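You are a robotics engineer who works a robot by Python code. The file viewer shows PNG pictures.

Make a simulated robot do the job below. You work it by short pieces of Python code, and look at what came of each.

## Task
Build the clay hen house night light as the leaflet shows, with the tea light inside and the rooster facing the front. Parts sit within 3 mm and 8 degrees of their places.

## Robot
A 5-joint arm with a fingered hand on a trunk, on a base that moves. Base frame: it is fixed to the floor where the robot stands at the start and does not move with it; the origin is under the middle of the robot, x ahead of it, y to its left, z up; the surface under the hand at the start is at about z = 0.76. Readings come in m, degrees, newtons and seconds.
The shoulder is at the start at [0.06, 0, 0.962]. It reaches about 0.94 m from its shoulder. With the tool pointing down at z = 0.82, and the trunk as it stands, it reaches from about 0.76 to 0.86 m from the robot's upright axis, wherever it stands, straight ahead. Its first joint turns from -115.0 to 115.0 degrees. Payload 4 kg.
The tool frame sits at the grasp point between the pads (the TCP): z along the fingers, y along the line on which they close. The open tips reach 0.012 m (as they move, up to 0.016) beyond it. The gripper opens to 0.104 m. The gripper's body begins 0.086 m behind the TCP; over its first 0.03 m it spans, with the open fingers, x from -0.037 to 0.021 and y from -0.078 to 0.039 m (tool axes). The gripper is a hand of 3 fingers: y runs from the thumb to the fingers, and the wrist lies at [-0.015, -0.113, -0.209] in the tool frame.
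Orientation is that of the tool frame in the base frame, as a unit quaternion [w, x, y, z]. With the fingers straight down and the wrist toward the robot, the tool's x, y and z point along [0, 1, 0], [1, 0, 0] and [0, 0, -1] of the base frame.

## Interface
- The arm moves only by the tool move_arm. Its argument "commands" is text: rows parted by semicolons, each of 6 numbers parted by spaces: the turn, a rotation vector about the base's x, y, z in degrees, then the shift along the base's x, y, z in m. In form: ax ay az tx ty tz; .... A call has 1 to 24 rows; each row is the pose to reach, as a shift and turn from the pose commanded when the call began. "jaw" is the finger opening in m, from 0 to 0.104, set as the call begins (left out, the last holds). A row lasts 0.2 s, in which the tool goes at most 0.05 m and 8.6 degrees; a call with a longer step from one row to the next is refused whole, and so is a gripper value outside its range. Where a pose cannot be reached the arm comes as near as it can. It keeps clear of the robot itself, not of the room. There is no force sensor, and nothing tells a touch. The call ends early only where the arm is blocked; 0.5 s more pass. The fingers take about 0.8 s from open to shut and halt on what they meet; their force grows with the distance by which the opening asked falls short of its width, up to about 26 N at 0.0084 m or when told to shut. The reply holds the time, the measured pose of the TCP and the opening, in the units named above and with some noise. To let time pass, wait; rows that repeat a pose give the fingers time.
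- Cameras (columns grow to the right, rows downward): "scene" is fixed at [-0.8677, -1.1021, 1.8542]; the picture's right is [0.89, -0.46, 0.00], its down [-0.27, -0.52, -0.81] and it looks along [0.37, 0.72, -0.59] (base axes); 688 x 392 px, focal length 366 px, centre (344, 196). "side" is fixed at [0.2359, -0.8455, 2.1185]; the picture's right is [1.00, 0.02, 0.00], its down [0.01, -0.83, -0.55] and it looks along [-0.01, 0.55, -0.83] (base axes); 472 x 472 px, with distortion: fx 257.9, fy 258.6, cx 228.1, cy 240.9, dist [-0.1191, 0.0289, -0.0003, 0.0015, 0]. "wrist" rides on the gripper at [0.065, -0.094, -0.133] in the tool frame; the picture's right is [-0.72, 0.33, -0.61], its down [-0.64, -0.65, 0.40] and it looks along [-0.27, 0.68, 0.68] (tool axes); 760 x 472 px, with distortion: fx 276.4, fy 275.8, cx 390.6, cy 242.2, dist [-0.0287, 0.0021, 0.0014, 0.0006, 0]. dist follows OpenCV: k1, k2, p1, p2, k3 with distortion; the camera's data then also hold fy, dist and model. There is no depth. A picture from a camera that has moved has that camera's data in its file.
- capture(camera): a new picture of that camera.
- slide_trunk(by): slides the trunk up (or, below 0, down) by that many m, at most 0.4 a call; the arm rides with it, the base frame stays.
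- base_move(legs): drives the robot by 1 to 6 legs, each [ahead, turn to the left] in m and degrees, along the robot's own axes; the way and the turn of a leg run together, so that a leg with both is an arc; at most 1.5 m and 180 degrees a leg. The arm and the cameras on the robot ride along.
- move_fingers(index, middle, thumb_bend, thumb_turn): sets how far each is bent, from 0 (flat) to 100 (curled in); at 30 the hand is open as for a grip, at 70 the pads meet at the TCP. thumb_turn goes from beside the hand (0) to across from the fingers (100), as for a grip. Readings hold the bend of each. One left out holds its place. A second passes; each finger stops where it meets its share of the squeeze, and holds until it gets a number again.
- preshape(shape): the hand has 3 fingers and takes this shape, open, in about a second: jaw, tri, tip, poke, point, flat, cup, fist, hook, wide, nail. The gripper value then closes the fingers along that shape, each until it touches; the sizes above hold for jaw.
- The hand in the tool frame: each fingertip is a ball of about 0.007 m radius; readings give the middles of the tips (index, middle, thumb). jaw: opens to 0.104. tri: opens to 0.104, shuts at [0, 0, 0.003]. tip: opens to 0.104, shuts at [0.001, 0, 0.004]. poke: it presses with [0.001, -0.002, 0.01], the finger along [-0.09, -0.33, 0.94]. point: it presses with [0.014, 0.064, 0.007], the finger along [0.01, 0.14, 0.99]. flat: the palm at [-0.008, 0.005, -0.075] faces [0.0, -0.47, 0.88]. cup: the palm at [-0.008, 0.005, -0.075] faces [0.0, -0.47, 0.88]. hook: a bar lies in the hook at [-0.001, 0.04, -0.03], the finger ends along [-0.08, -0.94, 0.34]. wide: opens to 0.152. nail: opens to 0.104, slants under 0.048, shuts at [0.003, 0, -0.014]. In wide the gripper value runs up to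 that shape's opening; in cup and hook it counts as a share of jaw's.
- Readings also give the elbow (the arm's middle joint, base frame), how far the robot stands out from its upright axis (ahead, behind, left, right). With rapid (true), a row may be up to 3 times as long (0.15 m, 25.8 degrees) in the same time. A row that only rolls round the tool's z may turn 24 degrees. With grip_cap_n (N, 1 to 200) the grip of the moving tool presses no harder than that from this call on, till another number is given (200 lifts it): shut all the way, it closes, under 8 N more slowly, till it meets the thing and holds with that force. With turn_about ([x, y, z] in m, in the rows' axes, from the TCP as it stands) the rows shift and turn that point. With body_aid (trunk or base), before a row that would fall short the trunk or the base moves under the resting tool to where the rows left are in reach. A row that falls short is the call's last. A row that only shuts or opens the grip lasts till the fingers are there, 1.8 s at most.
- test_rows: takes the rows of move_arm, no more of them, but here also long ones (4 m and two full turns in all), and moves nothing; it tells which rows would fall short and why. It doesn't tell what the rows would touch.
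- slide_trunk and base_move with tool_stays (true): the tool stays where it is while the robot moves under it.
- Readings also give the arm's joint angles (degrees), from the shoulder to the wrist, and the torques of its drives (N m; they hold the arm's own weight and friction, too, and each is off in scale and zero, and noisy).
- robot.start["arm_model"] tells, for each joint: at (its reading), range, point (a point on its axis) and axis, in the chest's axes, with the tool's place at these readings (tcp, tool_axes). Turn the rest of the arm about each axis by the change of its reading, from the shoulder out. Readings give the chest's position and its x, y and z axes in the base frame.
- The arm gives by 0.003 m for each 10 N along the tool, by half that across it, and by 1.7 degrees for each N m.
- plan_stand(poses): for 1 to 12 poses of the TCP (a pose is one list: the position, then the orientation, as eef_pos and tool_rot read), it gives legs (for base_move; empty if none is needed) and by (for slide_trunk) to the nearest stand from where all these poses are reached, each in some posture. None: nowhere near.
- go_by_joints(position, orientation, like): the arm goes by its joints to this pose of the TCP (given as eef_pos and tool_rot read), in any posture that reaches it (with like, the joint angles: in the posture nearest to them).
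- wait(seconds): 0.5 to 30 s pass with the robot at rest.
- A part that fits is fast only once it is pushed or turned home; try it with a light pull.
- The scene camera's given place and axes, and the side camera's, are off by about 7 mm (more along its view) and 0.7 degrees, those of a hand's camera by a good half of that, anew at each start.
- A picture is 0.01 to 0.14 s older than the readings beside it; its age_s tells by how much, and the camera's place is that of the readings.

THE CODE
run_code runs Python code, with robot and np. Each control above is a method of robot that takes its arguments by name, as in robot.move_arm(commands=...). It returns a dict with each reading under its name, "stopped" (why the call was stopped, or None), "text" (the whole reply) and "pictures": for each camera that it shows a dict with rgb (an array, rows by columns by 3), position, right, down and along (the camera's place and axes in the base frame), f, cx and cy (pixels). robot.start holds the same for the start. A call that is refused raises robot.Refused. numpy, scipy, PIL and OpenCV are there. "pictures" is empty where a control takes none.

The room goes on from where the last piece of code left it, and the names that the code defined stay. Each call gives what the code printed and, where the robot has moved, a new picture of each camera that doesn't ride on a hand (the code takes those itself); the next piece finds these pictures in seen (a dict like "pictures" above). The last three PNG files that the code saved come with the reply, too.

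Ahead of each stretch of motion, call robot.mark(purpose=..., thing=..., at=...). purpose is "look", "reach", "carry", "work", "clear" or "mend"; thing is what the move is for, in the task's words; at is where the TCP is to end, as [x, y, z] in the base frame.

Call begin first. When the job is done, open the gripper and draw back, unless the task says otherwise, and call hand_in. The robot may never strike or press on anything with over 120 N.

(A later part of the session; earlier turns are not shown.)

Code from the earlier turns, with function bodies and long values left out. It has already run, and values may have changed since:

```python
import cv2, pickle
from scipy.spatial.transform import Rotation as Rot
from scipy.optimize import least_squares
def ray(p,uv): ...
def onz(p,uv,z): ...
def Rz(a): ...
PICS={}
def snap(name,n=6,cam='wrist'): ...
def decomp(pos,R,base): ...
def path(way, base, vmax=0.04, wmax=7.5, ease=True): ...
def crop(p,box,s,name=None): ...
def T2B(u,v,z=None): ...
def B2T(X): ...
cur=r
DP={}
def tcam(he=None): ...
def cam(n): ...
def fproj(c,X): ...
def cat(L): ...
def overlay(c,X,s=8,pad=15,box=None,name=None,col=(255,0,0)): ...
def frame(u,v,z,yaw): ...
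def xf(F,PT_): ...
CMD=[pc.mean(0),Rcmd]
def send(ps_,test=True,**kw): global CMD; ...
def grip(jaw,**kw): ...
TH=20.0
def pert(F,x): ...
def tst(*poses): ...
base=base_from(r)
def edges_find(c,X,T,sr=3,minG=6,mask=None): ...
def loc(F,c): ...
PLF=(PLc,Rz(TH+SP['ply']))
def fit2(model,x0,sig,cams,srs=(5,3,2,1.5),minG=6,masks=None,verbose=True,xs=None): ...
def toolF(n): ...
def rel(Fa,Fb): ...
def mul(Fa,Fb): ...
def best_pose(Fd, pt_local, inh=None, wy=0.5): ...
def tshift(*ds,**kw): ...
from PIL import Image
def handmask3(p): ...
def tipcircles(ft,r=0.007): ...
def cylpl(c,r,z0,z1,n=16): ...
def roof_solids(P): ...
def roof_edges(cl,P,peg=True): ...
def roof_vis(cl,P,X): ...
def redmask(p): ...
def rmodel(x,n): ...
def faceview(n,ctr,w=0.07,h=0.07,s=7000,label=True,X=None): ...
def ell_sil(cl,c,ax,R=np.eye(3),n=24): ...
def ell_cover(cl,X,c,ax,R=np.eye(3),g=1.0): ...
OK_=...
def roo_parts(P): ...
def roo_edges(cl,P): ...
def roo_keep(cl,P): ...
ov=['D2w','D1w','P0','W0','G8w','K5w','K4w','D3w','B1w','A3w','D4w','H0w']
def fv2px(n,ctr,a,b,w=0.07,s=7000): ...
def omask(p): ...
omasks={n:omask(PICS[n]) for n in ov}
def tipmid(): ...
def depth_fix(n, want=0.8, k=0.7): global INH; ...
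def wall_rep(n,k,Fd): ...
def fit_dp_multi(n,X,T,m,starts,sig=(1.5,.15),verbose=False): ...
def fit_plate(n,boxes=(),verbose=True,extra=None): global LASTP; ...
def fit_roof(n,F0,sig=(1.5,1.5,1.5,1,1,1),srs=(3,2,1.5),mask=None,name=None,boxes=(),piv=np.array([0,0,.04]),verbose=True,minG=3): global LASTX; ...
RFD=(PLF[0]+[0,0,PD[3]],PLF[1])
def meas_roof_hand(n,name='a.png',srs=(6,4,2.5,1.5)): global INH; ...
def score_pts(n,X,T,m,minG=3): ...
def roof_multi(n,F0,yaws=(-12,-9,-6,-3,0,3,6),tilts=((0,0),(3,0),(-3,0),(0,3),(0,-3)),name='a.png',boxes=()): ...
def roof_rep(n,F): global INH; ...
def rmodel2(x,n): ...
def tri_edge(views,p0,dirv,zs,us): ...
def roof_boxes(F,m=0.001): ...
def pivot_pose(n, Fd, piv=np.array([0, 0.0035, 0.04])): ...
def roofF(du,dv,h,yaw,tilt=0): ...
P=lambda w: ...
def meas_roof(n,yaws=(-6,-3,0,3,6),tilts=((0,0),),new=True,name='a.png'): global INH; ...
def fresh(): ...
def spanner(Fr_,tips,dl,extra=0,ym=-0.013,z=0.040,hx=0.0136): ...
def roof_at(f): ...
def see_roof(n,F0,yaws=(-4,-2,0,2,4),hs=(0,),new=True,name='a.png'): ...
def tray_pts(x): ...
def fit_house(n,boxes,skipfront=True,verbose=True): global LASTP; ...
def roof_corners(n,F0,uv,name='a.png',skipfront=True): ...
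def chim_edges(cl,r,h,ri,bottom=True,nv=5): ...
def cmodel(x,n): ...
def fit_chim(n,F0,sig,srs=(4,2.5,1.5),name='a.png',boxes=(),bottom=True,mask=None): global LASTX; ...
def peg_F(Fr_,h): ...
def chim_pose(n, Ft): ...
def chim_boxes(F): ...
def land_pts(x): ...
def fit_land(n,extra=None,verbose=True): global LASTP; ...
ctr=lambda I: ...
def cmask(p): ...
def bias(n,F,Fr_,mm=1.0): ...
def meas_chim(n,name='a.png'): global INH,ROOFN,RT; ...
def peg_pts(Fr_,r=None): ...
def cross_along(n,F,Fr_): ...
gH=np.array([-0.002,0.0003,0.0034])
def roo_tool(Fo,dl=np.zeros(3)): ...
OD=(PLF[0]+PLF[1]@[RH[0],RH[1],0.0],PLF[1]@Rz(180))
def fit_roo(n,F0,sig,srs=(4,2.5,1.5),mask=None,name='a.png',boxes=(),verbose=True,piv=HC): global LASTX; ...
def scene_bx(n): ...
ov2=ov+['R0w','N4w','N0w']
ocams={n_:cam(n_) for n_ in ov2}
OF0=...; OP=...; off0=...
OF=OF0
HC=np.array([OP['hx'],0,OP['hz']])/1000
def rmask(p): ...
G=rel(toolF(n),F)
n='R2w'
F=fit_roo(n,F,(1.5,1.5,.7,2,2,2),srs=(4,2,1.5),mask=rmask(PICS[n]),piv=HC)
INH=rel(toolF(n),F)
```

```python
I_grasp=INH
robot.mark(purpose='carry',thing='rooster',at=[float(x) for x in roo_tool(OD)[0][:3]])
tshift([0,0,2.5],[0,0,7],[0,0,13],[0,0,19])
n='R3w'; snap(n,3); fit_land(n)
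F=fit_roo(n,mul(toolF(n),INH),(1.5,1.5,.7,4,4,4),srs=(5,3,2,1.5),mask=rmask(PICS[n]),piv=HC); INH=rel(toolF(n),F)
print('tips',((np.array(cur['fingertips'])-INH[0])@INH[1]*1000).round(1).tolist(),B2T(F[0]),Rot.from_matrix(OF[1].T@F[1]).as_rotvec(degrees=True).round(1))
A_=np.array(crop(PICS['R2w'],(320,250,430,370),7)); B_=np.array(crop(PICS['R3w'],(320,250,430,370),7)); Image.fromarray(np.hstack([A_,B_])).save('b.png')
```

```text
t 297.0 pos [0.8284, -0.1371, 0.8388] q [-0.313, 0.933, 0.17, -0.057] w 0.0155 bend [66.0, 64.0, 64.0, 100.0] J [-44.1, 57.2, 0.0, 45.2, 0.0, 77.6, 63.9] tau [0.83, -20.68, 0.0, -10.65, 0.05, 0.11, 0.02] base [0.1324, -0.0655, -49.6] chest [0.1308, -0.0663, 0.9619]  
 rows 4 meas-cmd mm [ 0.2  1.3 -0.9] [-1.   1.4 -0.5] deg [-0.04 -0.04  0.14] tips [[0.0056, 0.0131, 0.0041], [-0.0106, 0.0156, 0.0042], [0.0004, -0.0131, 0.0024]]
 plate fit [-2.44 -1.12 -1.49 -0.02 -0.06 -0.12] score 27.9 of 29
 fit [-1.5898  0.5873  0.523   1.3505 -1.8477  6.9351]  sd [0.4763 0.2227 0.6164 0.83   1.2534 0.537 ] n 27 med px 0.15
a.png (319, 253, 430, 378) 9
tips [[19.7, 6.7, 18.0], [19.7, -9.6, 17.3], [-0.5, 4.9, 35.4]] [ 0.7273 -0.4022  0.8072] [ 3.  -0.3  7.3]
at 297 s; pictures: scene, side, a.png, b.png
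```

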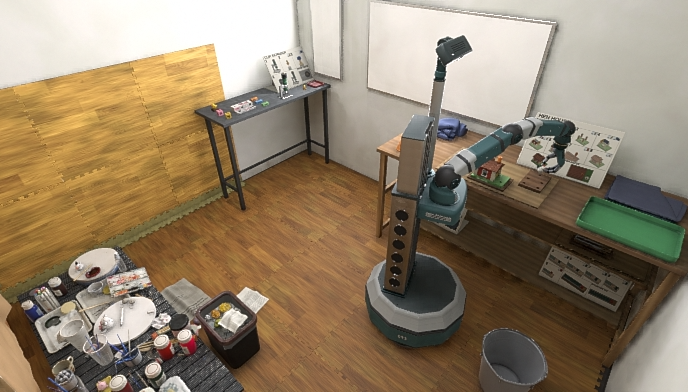

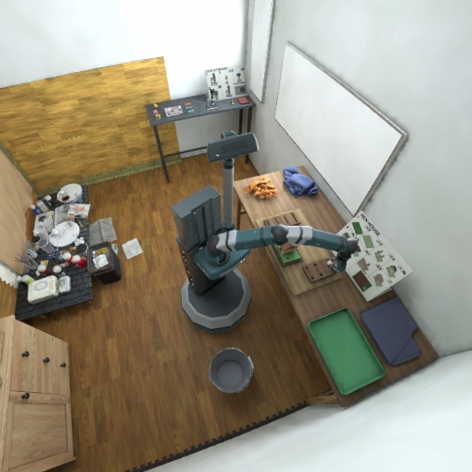

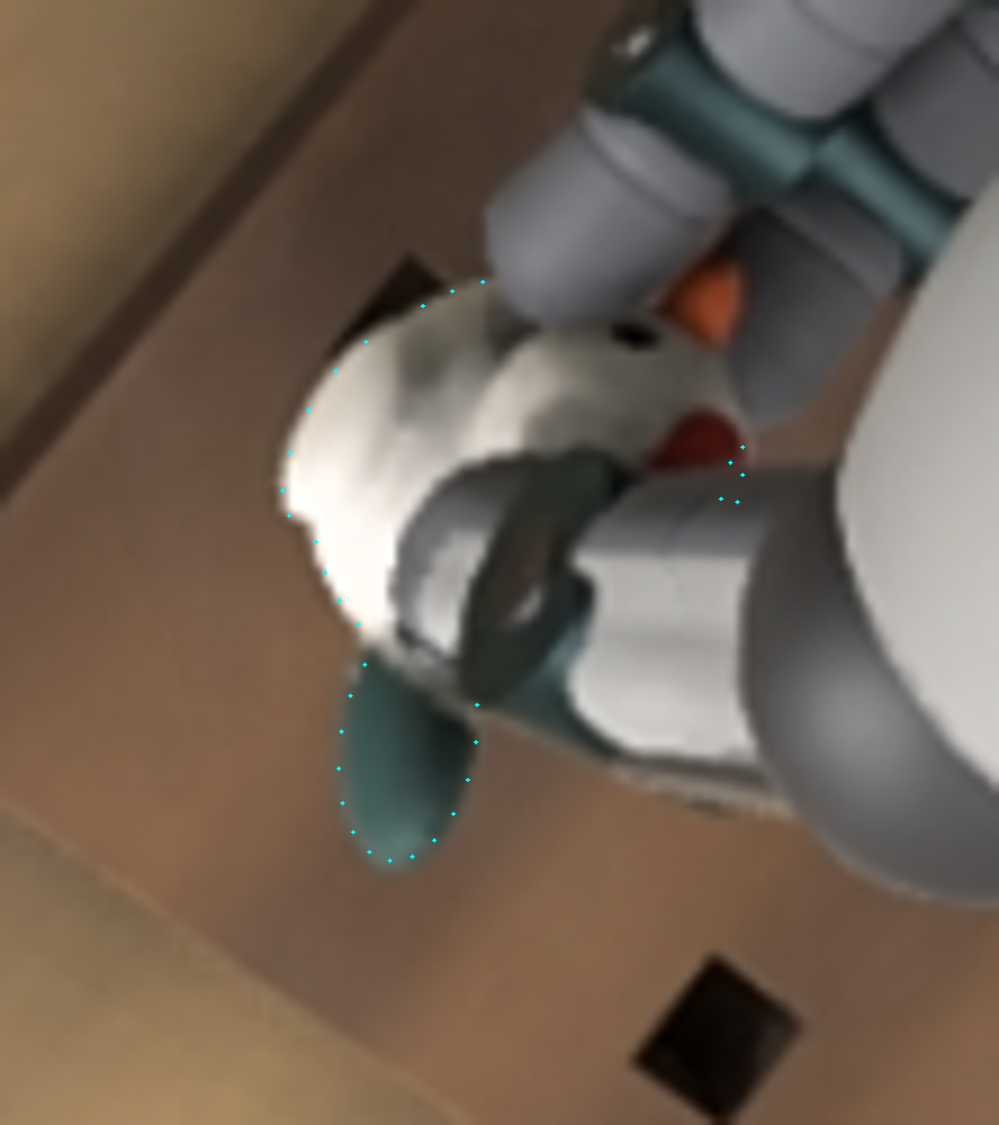

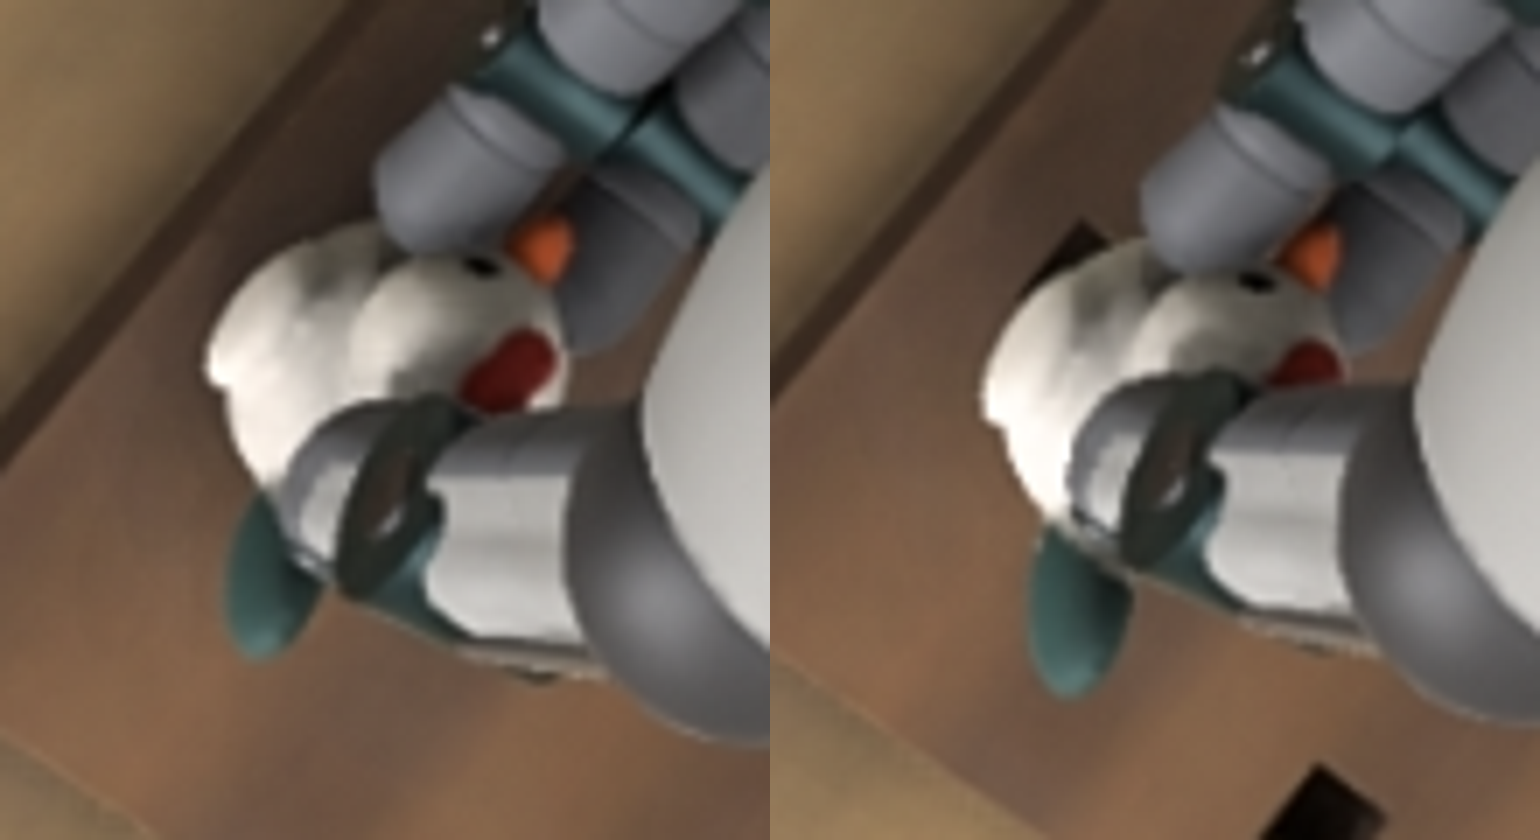

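```python
def tips_now():
    r=robot.test_rows(commands='0 0 0 0 0 0'); T_=np.array([v for k,v in r.items() if k.startswith('fingertips')][0]); return (T_-CMD[0])@CMD[1]
print((tips_now()*1000).round(1))
snap('R4w',3); DP['R4w']=DP['R3w']
print(np.abs(PICS['R4w']['f32']-PICS['R3w']['f32'])[260:370,330:420].mean(), np.abs(PICS['R4w']['f32']-PICS['R3w']['f32'])[260:370,330:420].max())
tc=tcam(); tc['rgb']=PICS['R4w']['rgb']; A_=overlay(tc,tipcircles(cur['fingertips']),box=(325,245,430,375),s=8,col=(0,255,255))
tc['rgb']=PICS['R1w']['rgb']; B_=overlay(tc,tipcircles(PICS['R1w']['reading']['fingertips']),box=(325,245,430,375),s=8,col=(0,255,255))
Image.fromarray(np.hstack([A_,B_])).save('a.png')
```

```text
[[  6.1  13.3   4.1]
 [-10.8  15.6   3.6]
 [ -0.4 -13.2   1.5]]
0.51787883 3.6666718
at 297 s; pictures: scene, side, a.png
```

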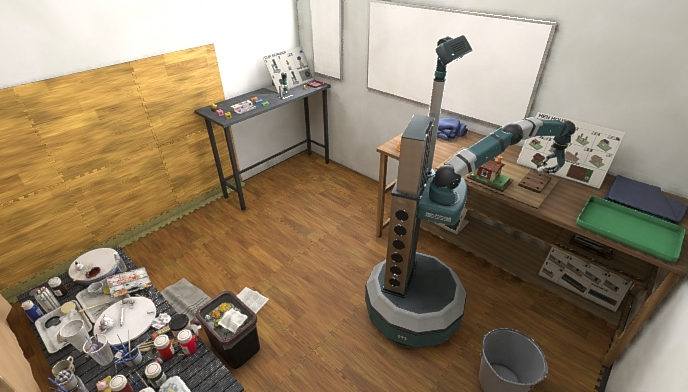

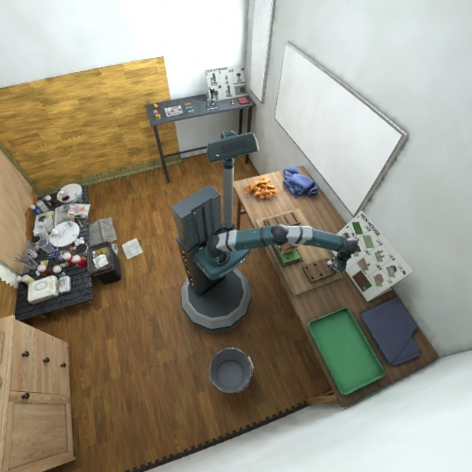

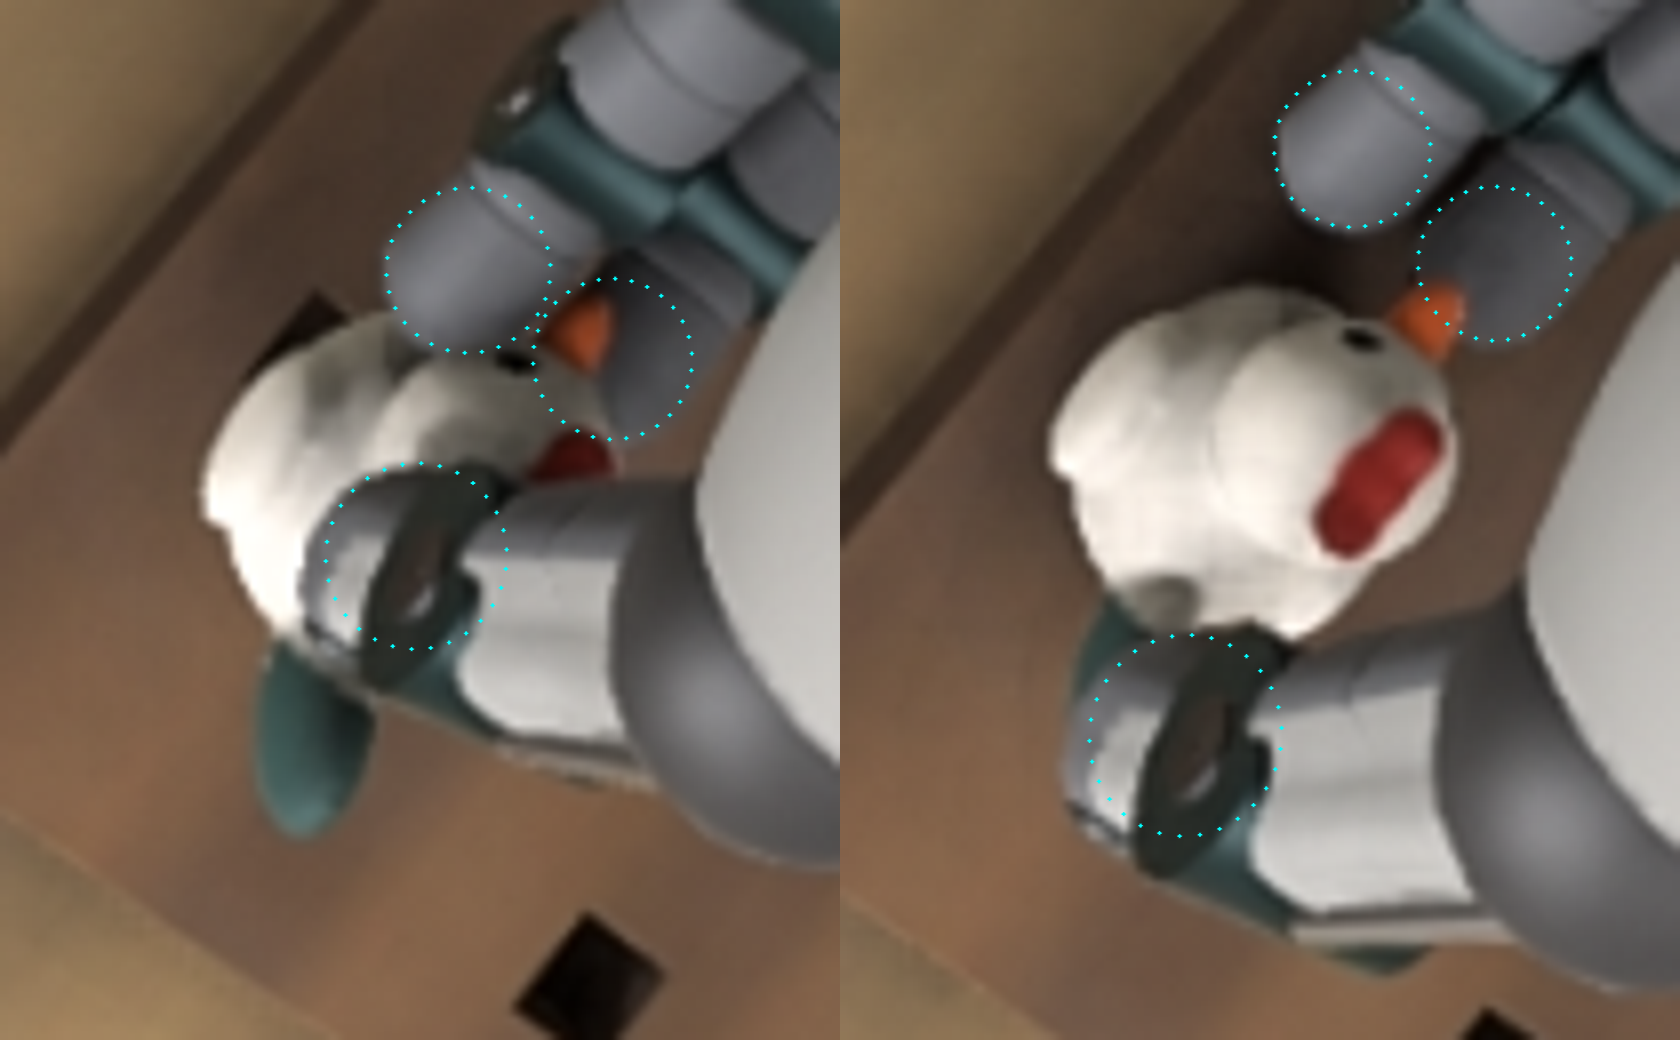

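```python
NP_={'body':60,'head':48,'tail':30,'beak':16}
def roo_edges(cl,P): return cat([ell_sil(cl,*e,n=NP_.get(k,20 if k[0]=='w' else 16)) for k,e in roo_parts(P).items()])
def roo_ids(P): return np.concatenate([[k]*NP_.get(k,20 if k[0]=='w' else 16) for k in roo_parts(P)])
def roo_keep(cl,P):
    E=roo_parts(P); out=[]; white=lambda s:s in('body','head') or s[0]=='w'
    for k,e in E.items():
        X=ell_sil(cl,*e,n=NP_.get(k,20 if k[0]=='w' else 16))[0]; bad=X[:,2]<0.001
        for k2,e2 in E.items():
            if k2==k: continue
            if not white(k) and white(k2) and (k[0]=='c' or np.linalg.norm(e[0]-cl)<np.linalg.norm(e2[0]-cl)-0.004):
                bad|=np.linalg.norm(np.linalg.solve(e2[2]*e2[1],(X-e2[0]).T),axis=0)<(1.05 if k[0]=='c' else 1.15)
            else: bad|=ell_cover(cl,X,*e2,g=1.03)
        out.append(~bad)
    return np.concatenate(out)
def tmask(p):
    # thumb and the index finger hide the rooster, the middle finger lies behind it
    m=np.zeros((472,760),np.uint8); tc=tcam(); f=p['f32']; ft=np.array(p['reading']['fingertips'])
    cv2.fillPoly(m,[np.array([(409,300),(420,270),(455,240),(520,240),(520,380),(440,380),(409,345)])],255)
    Pp=np.array([ft[2]+[0.0008,0,0.0015],(ft[2]+[0,-0.039,-0.047])/2+[0,-.003,0],[0,-0.039,-0.047]]); uv=fproj(tc,Pp)
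    for i in range(2): cv2.line(m,tuple(np.round(uv[i]).astype(int).tolist()),tuple(np.round(uv[i+1]).astype(int).tolist()),255,int(2*0.008/np.linalg.norm(Pp[i]-tc['position'])*276+2))
    Pp=np.array([ft[0],ft[0]+[0.002,0.022,-0.018]]); uv=fproj(tc,Pp); cv2.line(m,tuple(np.round(uv[0]).astype(int).tolist()),tuple(np.round(uv[1]).astype(int).tolist()),255,int(2*0.007/np.linalg.norm(ft[0]-tc['position'])*276+2))
    return m
def eye_uv(n,uv0):
    f=PICS[n]['f32'].mean(2); x0,y0=int(round(uv0[0])),int(round(uv0[1])); sub=f[y0-3:y0+4,x0-3:x0+4]; j=np.unravel_index(sub.argmin(),sub.shape); x0+=j[1]-3;y0+=j[0]-3
    sub=f[y0-2:y0+3,x0-3:x0+4]; w_=np.clip(sub.min()+0.45*(np.median(sub)-sub.min())+8-sub,0,None); yy,xx=np.mgrid[-2:3,-3:4]; return np.array([x0+(w_*xx).sum()/w_.sum(),y0+(w_*yy).sum()/w_.sum()])
REF={}
for n_ in ('R0w','R1w'):
    Fq=fit_roo(n_,OF,(2,2,.02,.02,.02,.7),srs=(3,2,1.5),mask=tmask(PICS[n_]),piv=HC,name=None); c_=cam(n_); cl=loc(Fq,c_); X,T=roo_edges(cl,OP); k=roo_keep(cl,OP); Xw,Tw=xf(Fq,(X,T))
    e=edges_find(c_,Xw,Tw,2,5,tmask(PICS[n_])); r=((e[0]-fproj(c_,Xw))*e[1]).sum(1)*np.linalg.norm(Xw-c_['position'],axis=1)/276*1000; r[~(e[2]&k)]=np.nan; REF[n_]=(Fq,r); print(n_,B2T(Fq[0]),Rot.from_matrix(OF[1].T@Fq[1]).as_rotvec(degrees=True).round(2))
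RES=np.where(np.isnan(REF['R1w'][1]),REF['R0w'][1],np.where(np.isnan(REF['R0w'][1]),REF['R1w'][1],.7*REF['R1w'][1]+.3*REF['R0w'][1])); ids=roo_ids(OP)
for k in roo_parts(OP): print(k,RES[ids==k].round(1))
Fq=REF['R1w'][0]; eu=eye_uv('R1w',(389.7,287)); c_=cam('R1w'); d=Fq[1].T@ray(c_,eu[None])[0]; o=loc(Fq,c_)-HC; t=-(o@d)-np.sqrt(max(0,(o@d)**2-o@o+0.0101**2)); EYE=HC+o+t*d; print('eye',eu,(EYE*1000).round(1),'check R0w',fproj(cam('R0w'),(REF['R0w'][0][0]+REF['R0w'][0][1]@EYE)[None]),eye_uv('R0w',(376,276)))
```

```text
fit [-1.1875 -0.3203  0.0007 -0.0023 -0.0003 -0.1845]  sd [0.0491 0.0524 0.02   0.0199 0.0199 0.2217] n 105 med px 0.16
R0w [ 0.7275 -0.4047  0.7851] [-0.   -0.   -0.18]
 fit [-1.2838 -0.4116  0.0013 -0.0034 -0.0003 -0.3077]  sd [0.0451 0.0486 0.02   0.0199 0.0199 0.2649] n 94 med px 0.17
R1w [ 0.7274 -0.4047  0.7851] [-0.   -0.   -0.31]
body [ nan  nan  0.   0.1  0.1  0.1  0.   0.1  0.1  0.1  0.1  0.   0.1  nan  nan  nan  nan  nan  nan  nan  nan  nan  nan  nan  0.1  0.  -0.1 -0.1 -0.  -0.1  0.
  nan  nan  nan  nan  nan  nan  0.  -0.  -0.1  0.5  nan  nan  nan  nan  nan  nan  nan  nan  nan  nan  nan  nan  nan  nan  nan  nan  nan  nan  nan]
head [ nan  nan  nan -0.5 -0.4  nan  nan  nan  nan  nan  nan  nan  nan  nan  nan  nan  nan  nan  nan  nan  nan  nan  nan  nan  nan  nan  nan  nan  nan  nan  nan
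  nan  nan  0.1 -0.   0.   0.1  0.1  0.1  0.   0.1  0.1  0.2 -0.1 -0.3 -0.1  0.3  0.1]
tail [ 0.1 -0.4  0.5  nan  nan  nan  nan  nan  nan  nan  nan -0.1 -0.2 -0.1 -0.1 -0.2 -0.2 -0.   0.2  0.4  1.   1.   0.7  0.6  0.4  0.1 -0.1 -0.1 -0.2 -1.2]
beak [-0.3 -0.7 -0.6 -0.1  0.2  0.4 -0.3  nan  nan  nan  0.2  0.6  0.4  0.3  0.3  0.2]
wing1 [ nan  nan  0.2  0.2  0.1  0.2  0.2  0.1  0.1 -0.  -0.   0.2  nan  nan  nan  nan  nan  nan  nan  nan]
wing-1 [ nan  nan  nan  nan  nan  nan  nan  nan  nan  0.6 -0.2 -0.2  0.1  0.1  0.   0.   0.1  nan  nan  nan]
comb-1 [ nan  nan  nan  nan  nan  0.5  0.6  0.4  0.3  0.1  0.2 -0.  -0.1 -0.1  nan  nan]
comb0 [ nan  nan  nan  nan  nan  nan  nan  nan  nan  nan  nan  0.  -0.1 -0.1  nan  nan]
comb1 [-0.   0.1  0.3  0.3  nan  nan  nan  nan  nan  nan  nan  0.1 -0.1 -0.1 -0.1 -0.1]
eye [389.5896 286.9488] [14.8  5.4 31.8] check R0w [[375.9232 275.9072]] [376.1852 275.8607]
at 297 s; pictures: none, as the robot has not moved
```

```python
def fit_roo2(n,F0,sig=(1.5,1.5,.8,4,4,4),srs=(3,2,1.3),name='a.png',verbose=True,extra_mask=None):
    global LASTX
    c=cam(n); m=tmask(PICS[n]); m=m if extra_mask is None else np.maximum(m,extra_mask); sig=np.array(sig,float)
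    def mk(x):
        G=pert((F0[0]+F0[1]@HC,F0[1]),np.r_[x[:3]/1000,x[3:]]); return G[0]-G[1]@HC,G[1]
    def pts(F): return xf(F,roo_edges(loc(F,c),OP))
    x=np.zeros(6)
    for sr in srs:
        F=mk(x); Xw,Tw=pts(F); k=roo_keep(loc(F,c),OP)&~np.isnan(RES)&(np.abs(np.nan_to_num(RES))<1.05); e=edges_find(c,Xw,Tw,sr,5,m); k&=e[2]; sc=276/np.linalg.norm(Xw-c['position'],axis=1)/1000
        eu=eye_uv(n,fproj(c,(F[0]+F[1]@EYE)[None])[0]); eok=m[int(eu[1]),int(eu[0])]==0
        def res(z):
            F=mk(z*sig); r=(((fproj(c,pts(F)[0])-e[0])*e[1]).sum(1)+np.nan_to_num(RES)*sc)[k]/.25
            return np.r_[z,r,eok*(fproj(c,(F[0]+F[1]@EYE)[None])[0]-eu)/.2]
        def loss(z):
            r=np.array([np.log1p(z),1/(1+z),-1/(1+z)**2]); r[0,:6]=z[:6];r[1,:6]=1;r[2,:6]=0; return r
        s=least_squares(res,x/sig,loss=loss,f_scale=max(1.2,sr)); x=s.x*sig
    F=mk(x); sd=np.sqrt(np.diag(np.linalg.pinv(s.jac.T@s.jac)))*sig
    if verbose: print(' fit',x.round(2),'sd',sd.round(2),'n',k.sum(),'med',round(np.median(np.abs(s.fun[6:-2]))*.25,2),'eye',(s.fun[-2:]*.2).round(2),eok)
    LASTX=np.vstack([pts(F)[0][k],F[0]+F[1]@EYE])
    if name: overlay(c,LASTX,name=name,pad=20,s=10,col=(0,255,255))
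    return F
I1=rel(toolF('R1w'),REF['R1w'][0]); I1=(I1[0]+CMD[1].T@(T2B(0.001,0,0.0013)),I1[1])
F2=fit_roo2('R2w',mul(toolF('R2w'),I1),sig=(1.5,1.5,.3,2,2,2),name='b.png'); I2=rel(toolF('R2w'),F2); print('R2w',B2T(F2[0]),Rot.from_matrix(OF[1].T@F2[1]).as_rotvec(degrees=True).round(1))
G0=mul(toolF('R3w'),I2); R_=Rz(6)@G0[1]; G0=(G0[0]+G0[1]@HC-R_@HC+T2B(-.001,.001,0),R_)
for sz in (0.3,0.8,2):
    F=fit_roo2('R4w',G0,sig=(1.5,1.5,sz,4,4,4)); I=rel(toolF('R4w'),F)
    print('R4w',B2T(F[0]),Rot.from_matrix(OF[1].T@F[1]).as_rotvec(degrees=True).round(1),'peg tip',B2T(F[0]+F[1]@[0,0,-.01]),'tips to head',(np.linalg.norm((np.array(cur['fingertips'])-I[0])@I[1]-HC,axis=1)*1000).round(1))
print('hole corner',[B2T(onz(cam('R4w'),[[364.2,281.2]],z)[0]) for z in (0.7827,0.7851)])
```

```text
fit [-0.19  0.85  0.26  0.36 -0.69  0.24] sd [0.11 0.05 0.26 0.2  0.21 0.17] n 70 med 0.09 eye [-0.07  0.04] True
b.png (329, 260, 420, 361) 10
R2w [ 0.7277 -0.4041  0.7848] [ 0.7  0.  -0.1]
 fit [-0.43 -0.67  0.3   3.43 -1.65 -0.48] sd [0.12 0.05 0.28 0.23 0.29 0.19] n 64 med 0.1 eye [-0.29  0.05] True
a.png (330, 261, 421, 366) 10
R4w [ 0.7269 -0.4014  0.8058] [3.7 2.6 5.4] peg tip [ 0.7275 -0.401   0.7958] tips to head [17.  17.7 13.2]
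 fit [-0.16 -0.59  0.95  3.14 -1.39 -0.43] sd [0.21 0.07 0.52 0.29 0.29 0.19] n 67 med 0.11 eye [-0.34  0.01] True
a.png (330, 261, 421, 366) 10
R4w [ 0.727  -0.4015  0.8064] [3.3 2.4 5.4] peg tip [ 0.7275 -0.4011  0.7964] tips to head [17.1 18.1 12.7]
 fit [ 0.05 -0.52  1.51  2.89 -1.22 -0.39] sd [0.28 0.09 0.7  0.35 0.31 0.21] n 68 med 0.14 eye [-0.38 -0.02] True
a.png (330, 261, 421, 367) 10
R4w [ 0.7271 -0.4016  0.8069] [3.1 2.3 5.5] peg tip [ 0.7276 -0.4012  0.7969] tips to head [17.3 18.5 12.3]
hole corner [array([ 0.7318, -0.41  ,  0.7827]), array([ 0.7325, -0.4101,  0.7851])]
at 297 s; pictures: b.png, a.png
```

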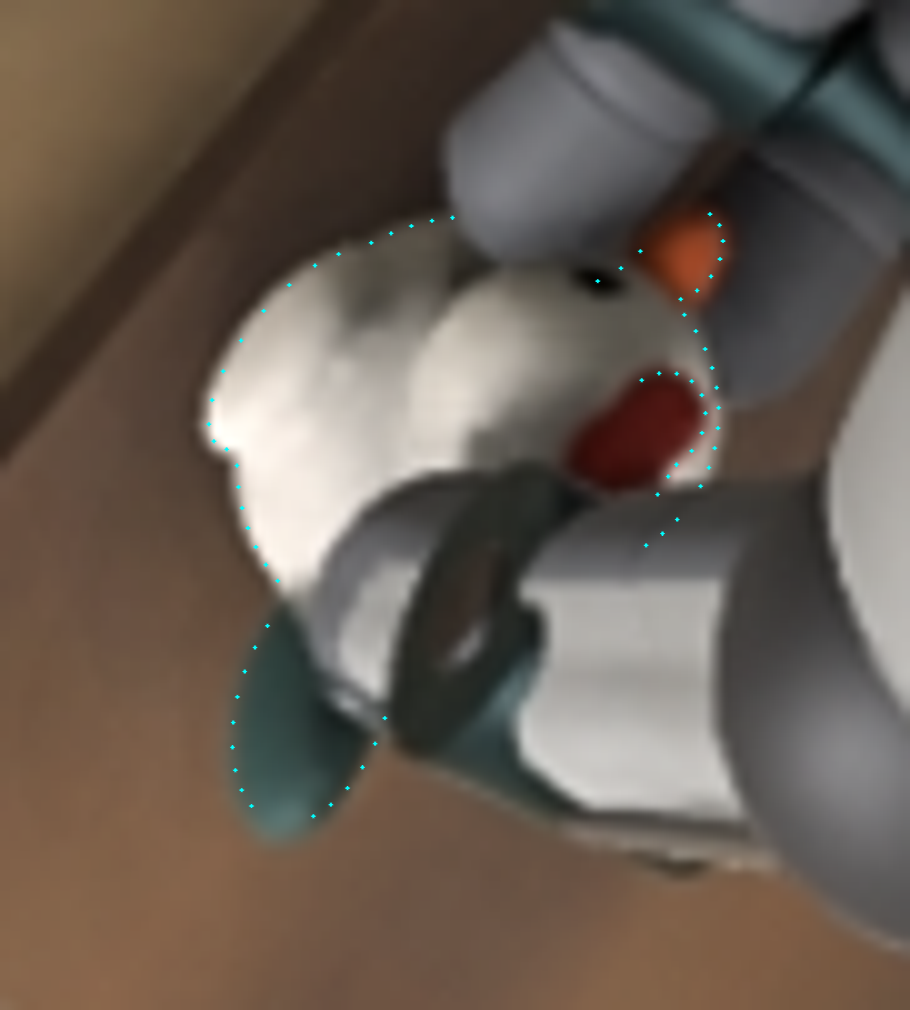

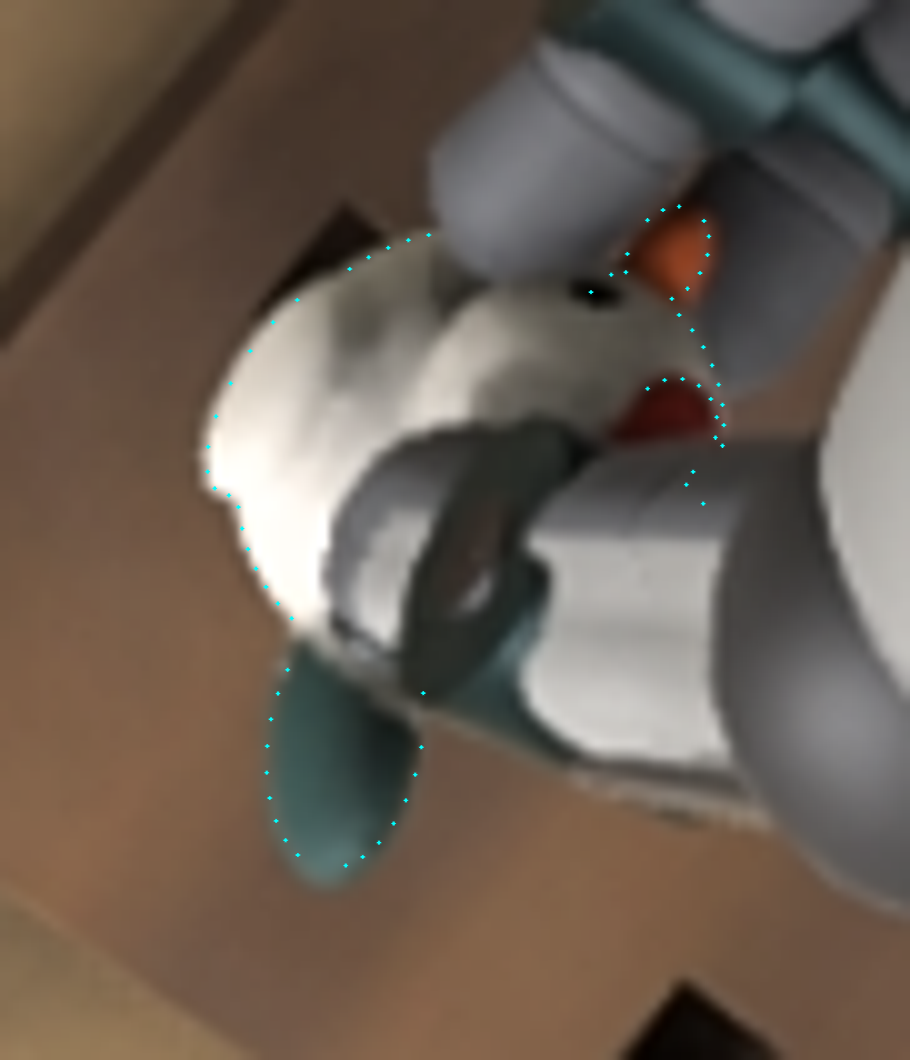

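```python
import inspect
snap('R5w',3)
print(np.round(tips_now()*1000,1))
from PIL import Image
Image.fromarray(PICS['R5w']['rgb']).resize((1520,944),Image.LANCZOS).save('a.png')
print(list(DP.keys())[-8:], DP.get('R4w'))
```

```text
[[  6.1  13.3   4.1]
 [-10.8  15.6   3.6]
 [ -0.4 -13.2   1.5]]
['Q6w', 'Q7w', 'Q8w', 'R0w', 'R1w', 'R2w', 'R3w', 'R4w'] [-2.4426 -1.1235 -1.4886 -0.0166 -0.057  -0.1182]
at 297 s; pictures: scene, side, a.png
```

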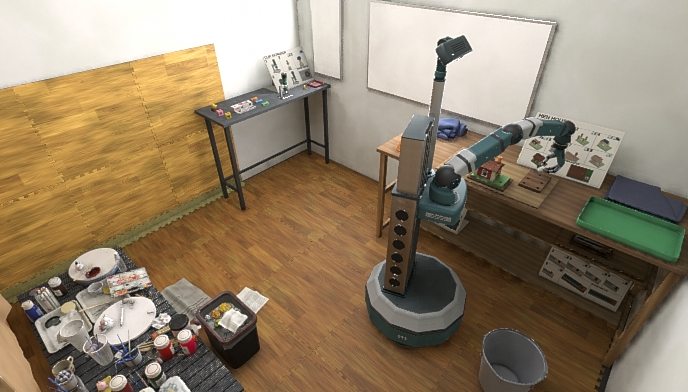

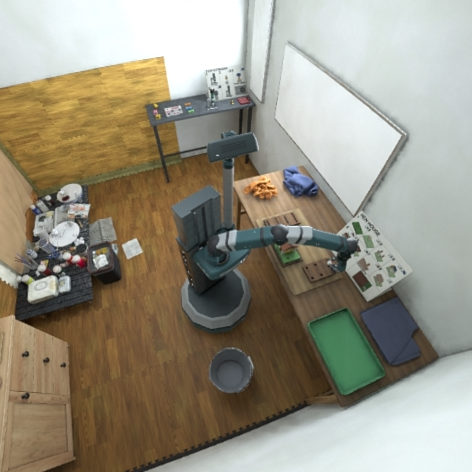

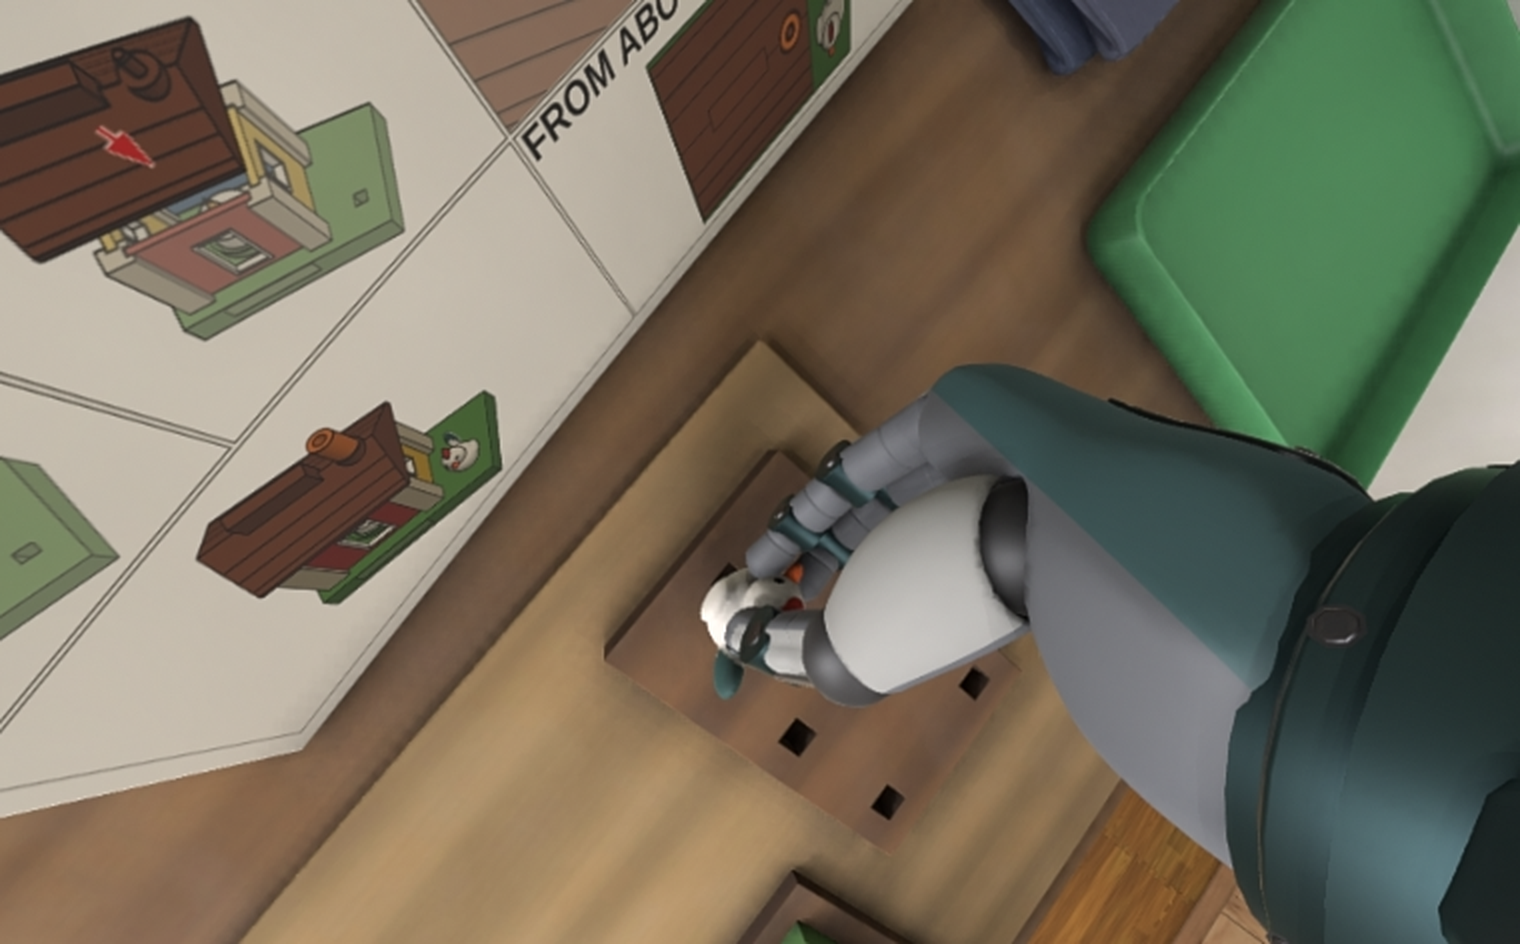

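```python
DP['R5w']=DP['R4w'].copy()
F4=fit_roo2('R4w',G0,sig=(1.5,1.5,.3,4,4,4),name=None)
F5=fit_roo2('R5w',G0,sig=(1.5,1.5,.3,4,4,4))
for n,F in(('R4w',F4),('R5w',F5)):
    I=rel(toolF(n),F)
    print(n,B2T(F[0]).round(4),Rot.from_matrix(OF[1].T@F[1]).as_rotvec(degrees=True).round(2),'head in tool',((I[0]+I[1]@HC)*1000).round(1),'org',(I[0]*1000).round(1))
INH=rel(toolF('R5w'),F5)
w=best_pose(OD,np.array([0,0,-0.005]))
print(w,B2T(np.array(w[:3])))
print(B2T(CMD[0]),decomp(*CMD,base))
print(B2T(OF[0]),Rot.from_matrix(OF[1]).as_rotvec(degrees=True))
```

```text
fit [-0.43 -0.67  0.3   3.43 -1.65 -0.48] sd [0.12 0.05 0.28 0.23 0.29 0.19] n 64 med 0.1 eye [-0.29  0.05] True
 fit [-0.45 -0.68  0.24  3.45 -1.74 -0.45] sd [0.12 0.06 0.28 0.24 0.29 0.19] n 63 med 0.1 eye [-0.27  0.05] True
a.png (330, 261, 421, 366) 10
R4w [ 0.7269 -0.4014  0.8058] [3.68 2.59 5.39] head in tool [-4.1 -0.8  4.3] org [-3.   9.5 31.8]
R5w [ 0.7269 -0.4014  0.8057] [3.77 2.58 5.42] head in tool [-4.1 -0.8  4.3] org [-3.   9.5 31.8]
 rest of turn [-2.84  0.82  0.81] joints [-54.  12. 124.  48. 169.]
[np.float64(0.5746841080038105), np.float64(-0.08975008597759858), np.float64(0.8213215262507159), np.float64(93.47095790208496), np.float64(168.58220755487164)] [ 0.5093 -0.2809  0.8213]
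[ 0.732  -0.4138  0.8393] (np.float64(-5.634664903650481), np.float64(89.997851910687), np.float64(63.72272433017794))
[ 0.7287 -0.4048  0.7851] [  0.       0.     -69.6518]
at 297 s; pictures: a.png
```

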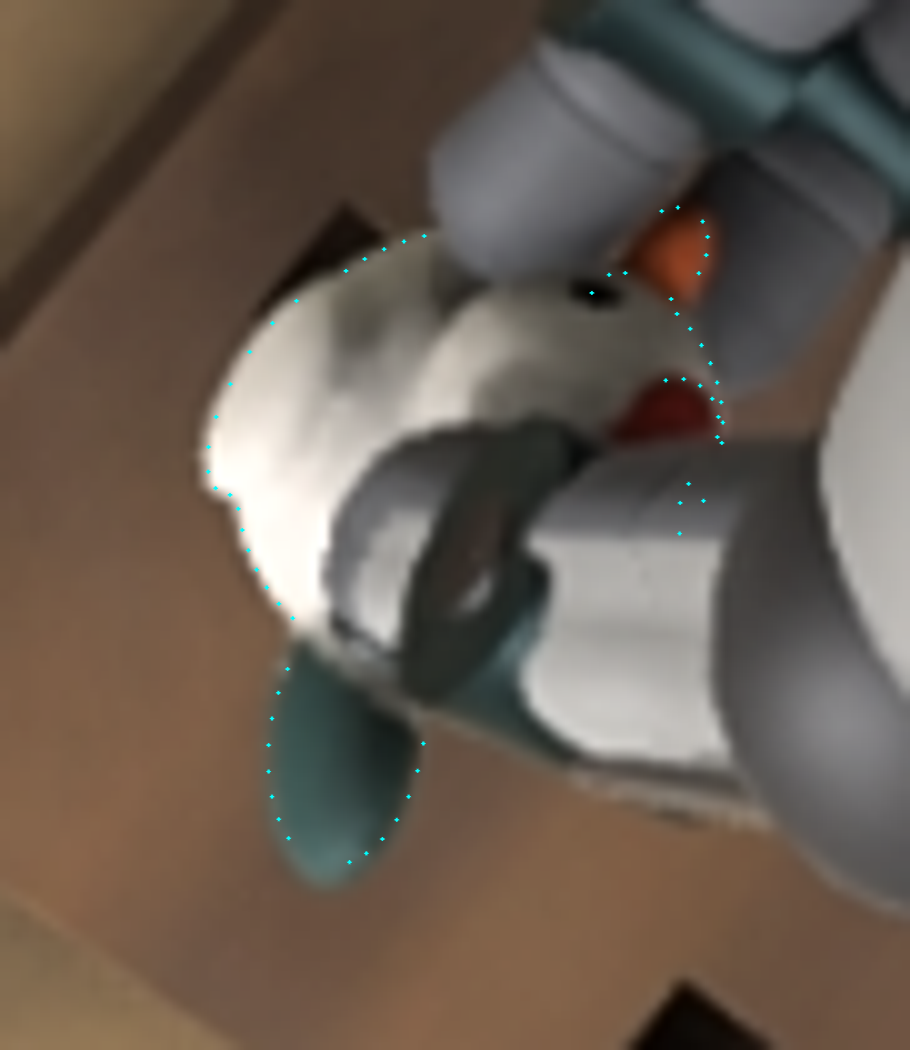

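```python
off=toolF('R5w')[0]-CMD[0]; print('true-cmd',B2T(off*1000).round(1))
E=np.array(w[:3])-off+[0,0,0.018]
Et=B2T(E); print(Et)
way=[list(T2B(0.724,-0.410,0.853))+[90.2,69],
     list(T2B(0.57,-0.333,0.860))+[92.3,141],
     list(T2B(Et[0]+0.006,Et[1]-0.010,0.850))+[93.3,164],
     list(E)+[w[3],w[4]]]
az,ph,rho=decomp(*CMD,base)
ps=path([list(CMD[0])+[ph,rho]]+way,base,0.028,7.0)
for p_,R_ in ps: print(B2T(p_).round(3),np.round(decomp(p_,R_,base),1))
print(tst(*ps))
robot.mark(purpose='carry',thing='rooster',at=list(np.array(w[:3])))
send(ps)
print(cur['joint angles'],cur['joint torques'])
snap('S0w',3)
Image.fromarray(PICS['S0w']['rgb']).resize((1520,944),Image.LANCZOS).save('a.png')
```

```text
true-cmd [-2.1  0.9 -2.4]
[ 0.5114 -0.2818  0.8417]
[ 0.726 -0.411  0.851] [-5.6 90.1 67.5]
[ 0.715 -0.406  0.854] [-5.6 90.4 74.3]
[ 0.702 -0.399  0.856] [-5.5 90.6 81.2]
[ 0.688 -0.393  0.857] [-5.4 90.8 88.2]
[ 0.673 -0.386  0.858] [-5.2 91.  95.2]
[ 0.658 -0.379  0.859] [ -5.   91.2 102.3]
[ 0.642 -0.371  0.859] [ -4.6  91.4 109.4]
[ 0.626 -0.363  0.86 ] [ -4.2  91.5 116.7]
[ 0.609 -0.354  0.86 ] [ -3.7  91.8 124.1]
[ 0.592 -0.345  0.86 ] [ -3.   92.  131.6]
[ 0.574 -0.335  0.86 ] [ -2.2  92.2 139.2]
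[ 0.555 -0.324  0.859] [ -1.1  92.5 147.1]
[ 0.535 -0.308  0.856] [  0.6  92.9 155.6]
[ 0.516 -0.29   0.849] [  2.9  93.3 164.7]
[ 0.511 -0.282  0.842] [  4.2  93.5 168.6]
every row is in reach
t 300.7 pos [0.5753, -0.0903, 0.8411] q [-0.233, 0.762, -0.58, 0.17] w 0.0151 bend [66.0, 65.0, 64.0, 100.0] J [-54.0, 9.9, 0.0, 122.3, 0.0, 51.4, 168.7] tau [0.6, -9.66, -0.6, -7.74, -0.01, 0.19, 0.13] base [0.1325, -0.0656, -49.6] chest [0.1307, -0.0663, 0.9619]  
 rows 15 meas-cmd mm [-1.8  1.  -0.1] [-1.7 -0.4 -0.6] deg [-0.08  0.09  0.06] tips [[0.0057, 0.0117, 0.0032], [-0.0107, 0.0146, 0.0034], [-0.0002, -0.0139, 0.002]]
[-54.0, 9.9, 0.0, 122.3, 0.0, 51.4, 168.7] [0.6, -9.66, -0.6, -7.74, -0.01, 0.19, 0.13]
at 301 s; pictures: scene, side, a.png
```

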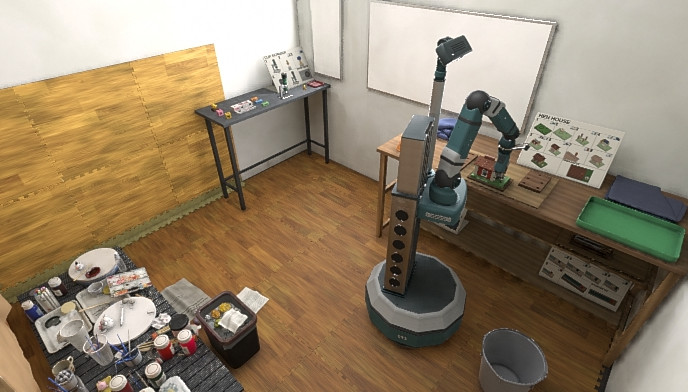

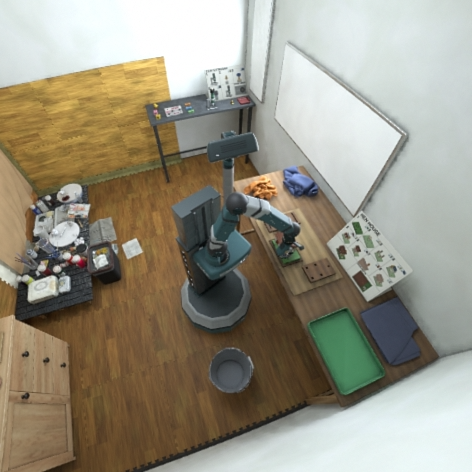

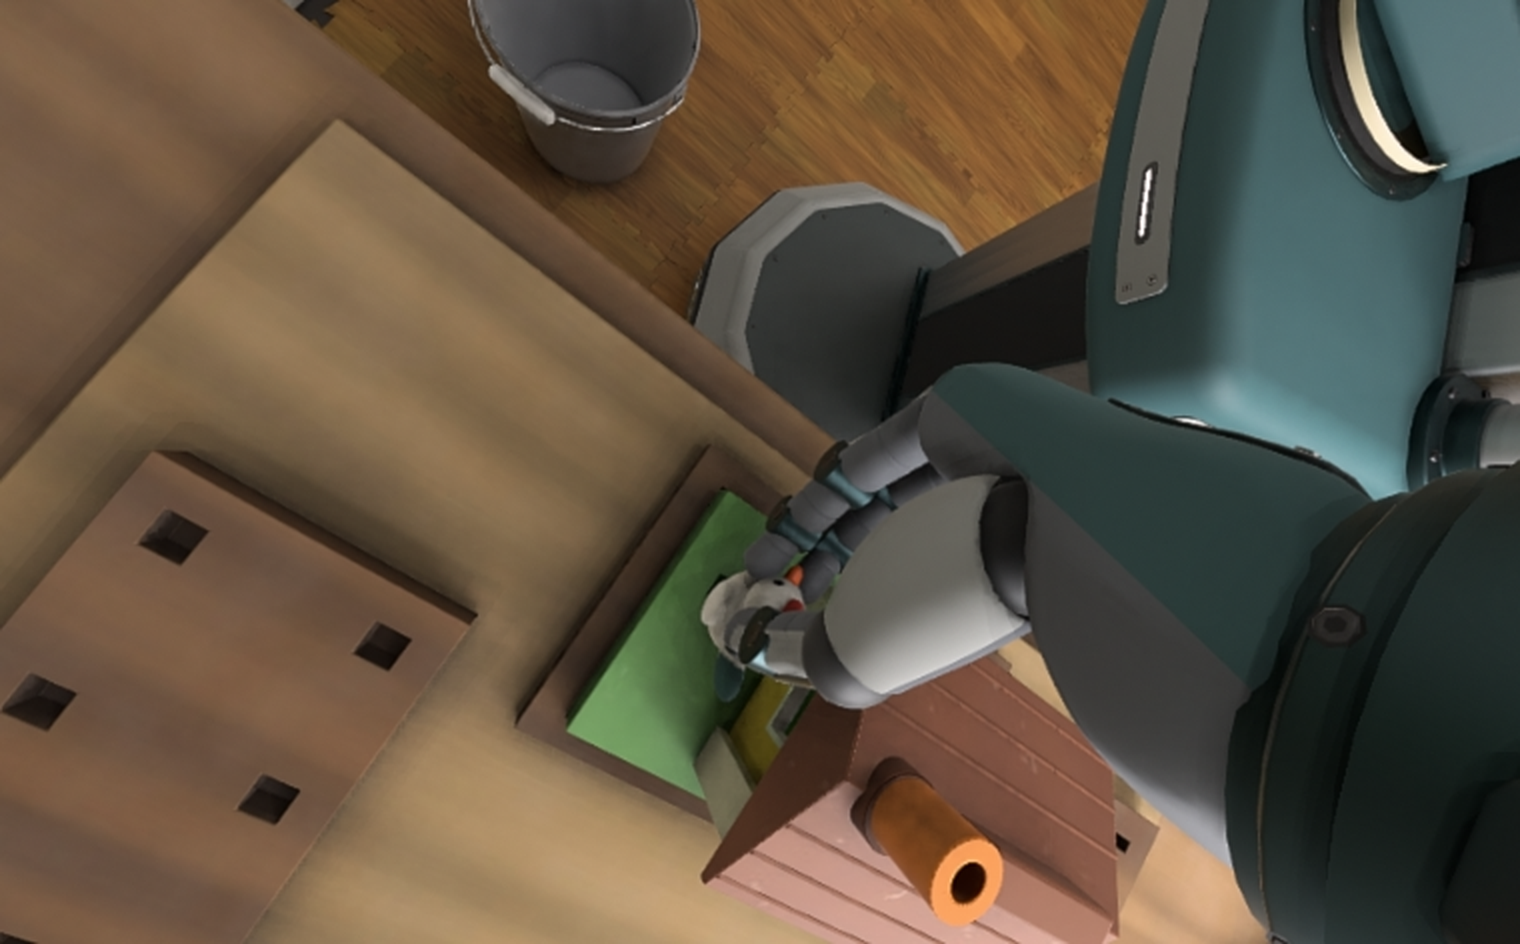

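```python
n='S0w'
hbx=roof_boxes(RFD,0.002)+[(PLF,(-.036,-.046,0),(.036,.046,.06))]
fit_house(n,hbx,skipfront=False)
print(DP[n]); dp_h=DP[n].copy()
overlay(cam(n),LASTP,name='b.png',box=(240,200,440,440),s=5)
F0=mul(toolF(n),INH)
F=fit_roo2(n,F0,sig=(1.5,1.5,.3,4,4,4))
I=rel(toolF(n),F)
print(B2T(F[0]).round(4),'d',(B2T(F[0]-OD[0])*1000).round(1),Rot.from_matrix(OD[1].T@F[1]).as_rotvec(degrees=True).round(2),'head in tool',((I[0]+I[1]@HC)*1000).round(1),'org',(I[0]*1000).round(1))
print('peg tip',(B2T(F[0]+F[1]@[0,0,-.01]-OD[0])*1000).round(1))
print('true-cmd',B2T((toolF(n)[0]-CMD[0])*1000).round(1))
```

```text
plate fit [-1.2   0.39 -4.35  0.16  0.11 -0.01] score 38.3 of 73
[-1.2005  0.3928 -4.3549  0.1554  0.1092 -0.0095]
b.png (240, 200, 440, 440) 4
 fit [0.49 0.42 0.34 0.9  0.21 0.54] sd [0.07 0.13 0.28 0.28 0.27 0.21] n 63 med 0.12 eye [-0.25  0.04] True
a.png (330, 262, 421, 368) 10
[ 0.5195 -0.276   0.8059] d [ 0.4  2.5 16.3] [ 1.79 -0.85  1.36] head in tool [-4.4 -1.5  4.4] org [-3.8  8.8 31.9]
peg tip [0.2 2.2 6.3]
true-cmd [-2.4  2.4 -4.4]
at 301 s; pictures: b.png, a.png
```

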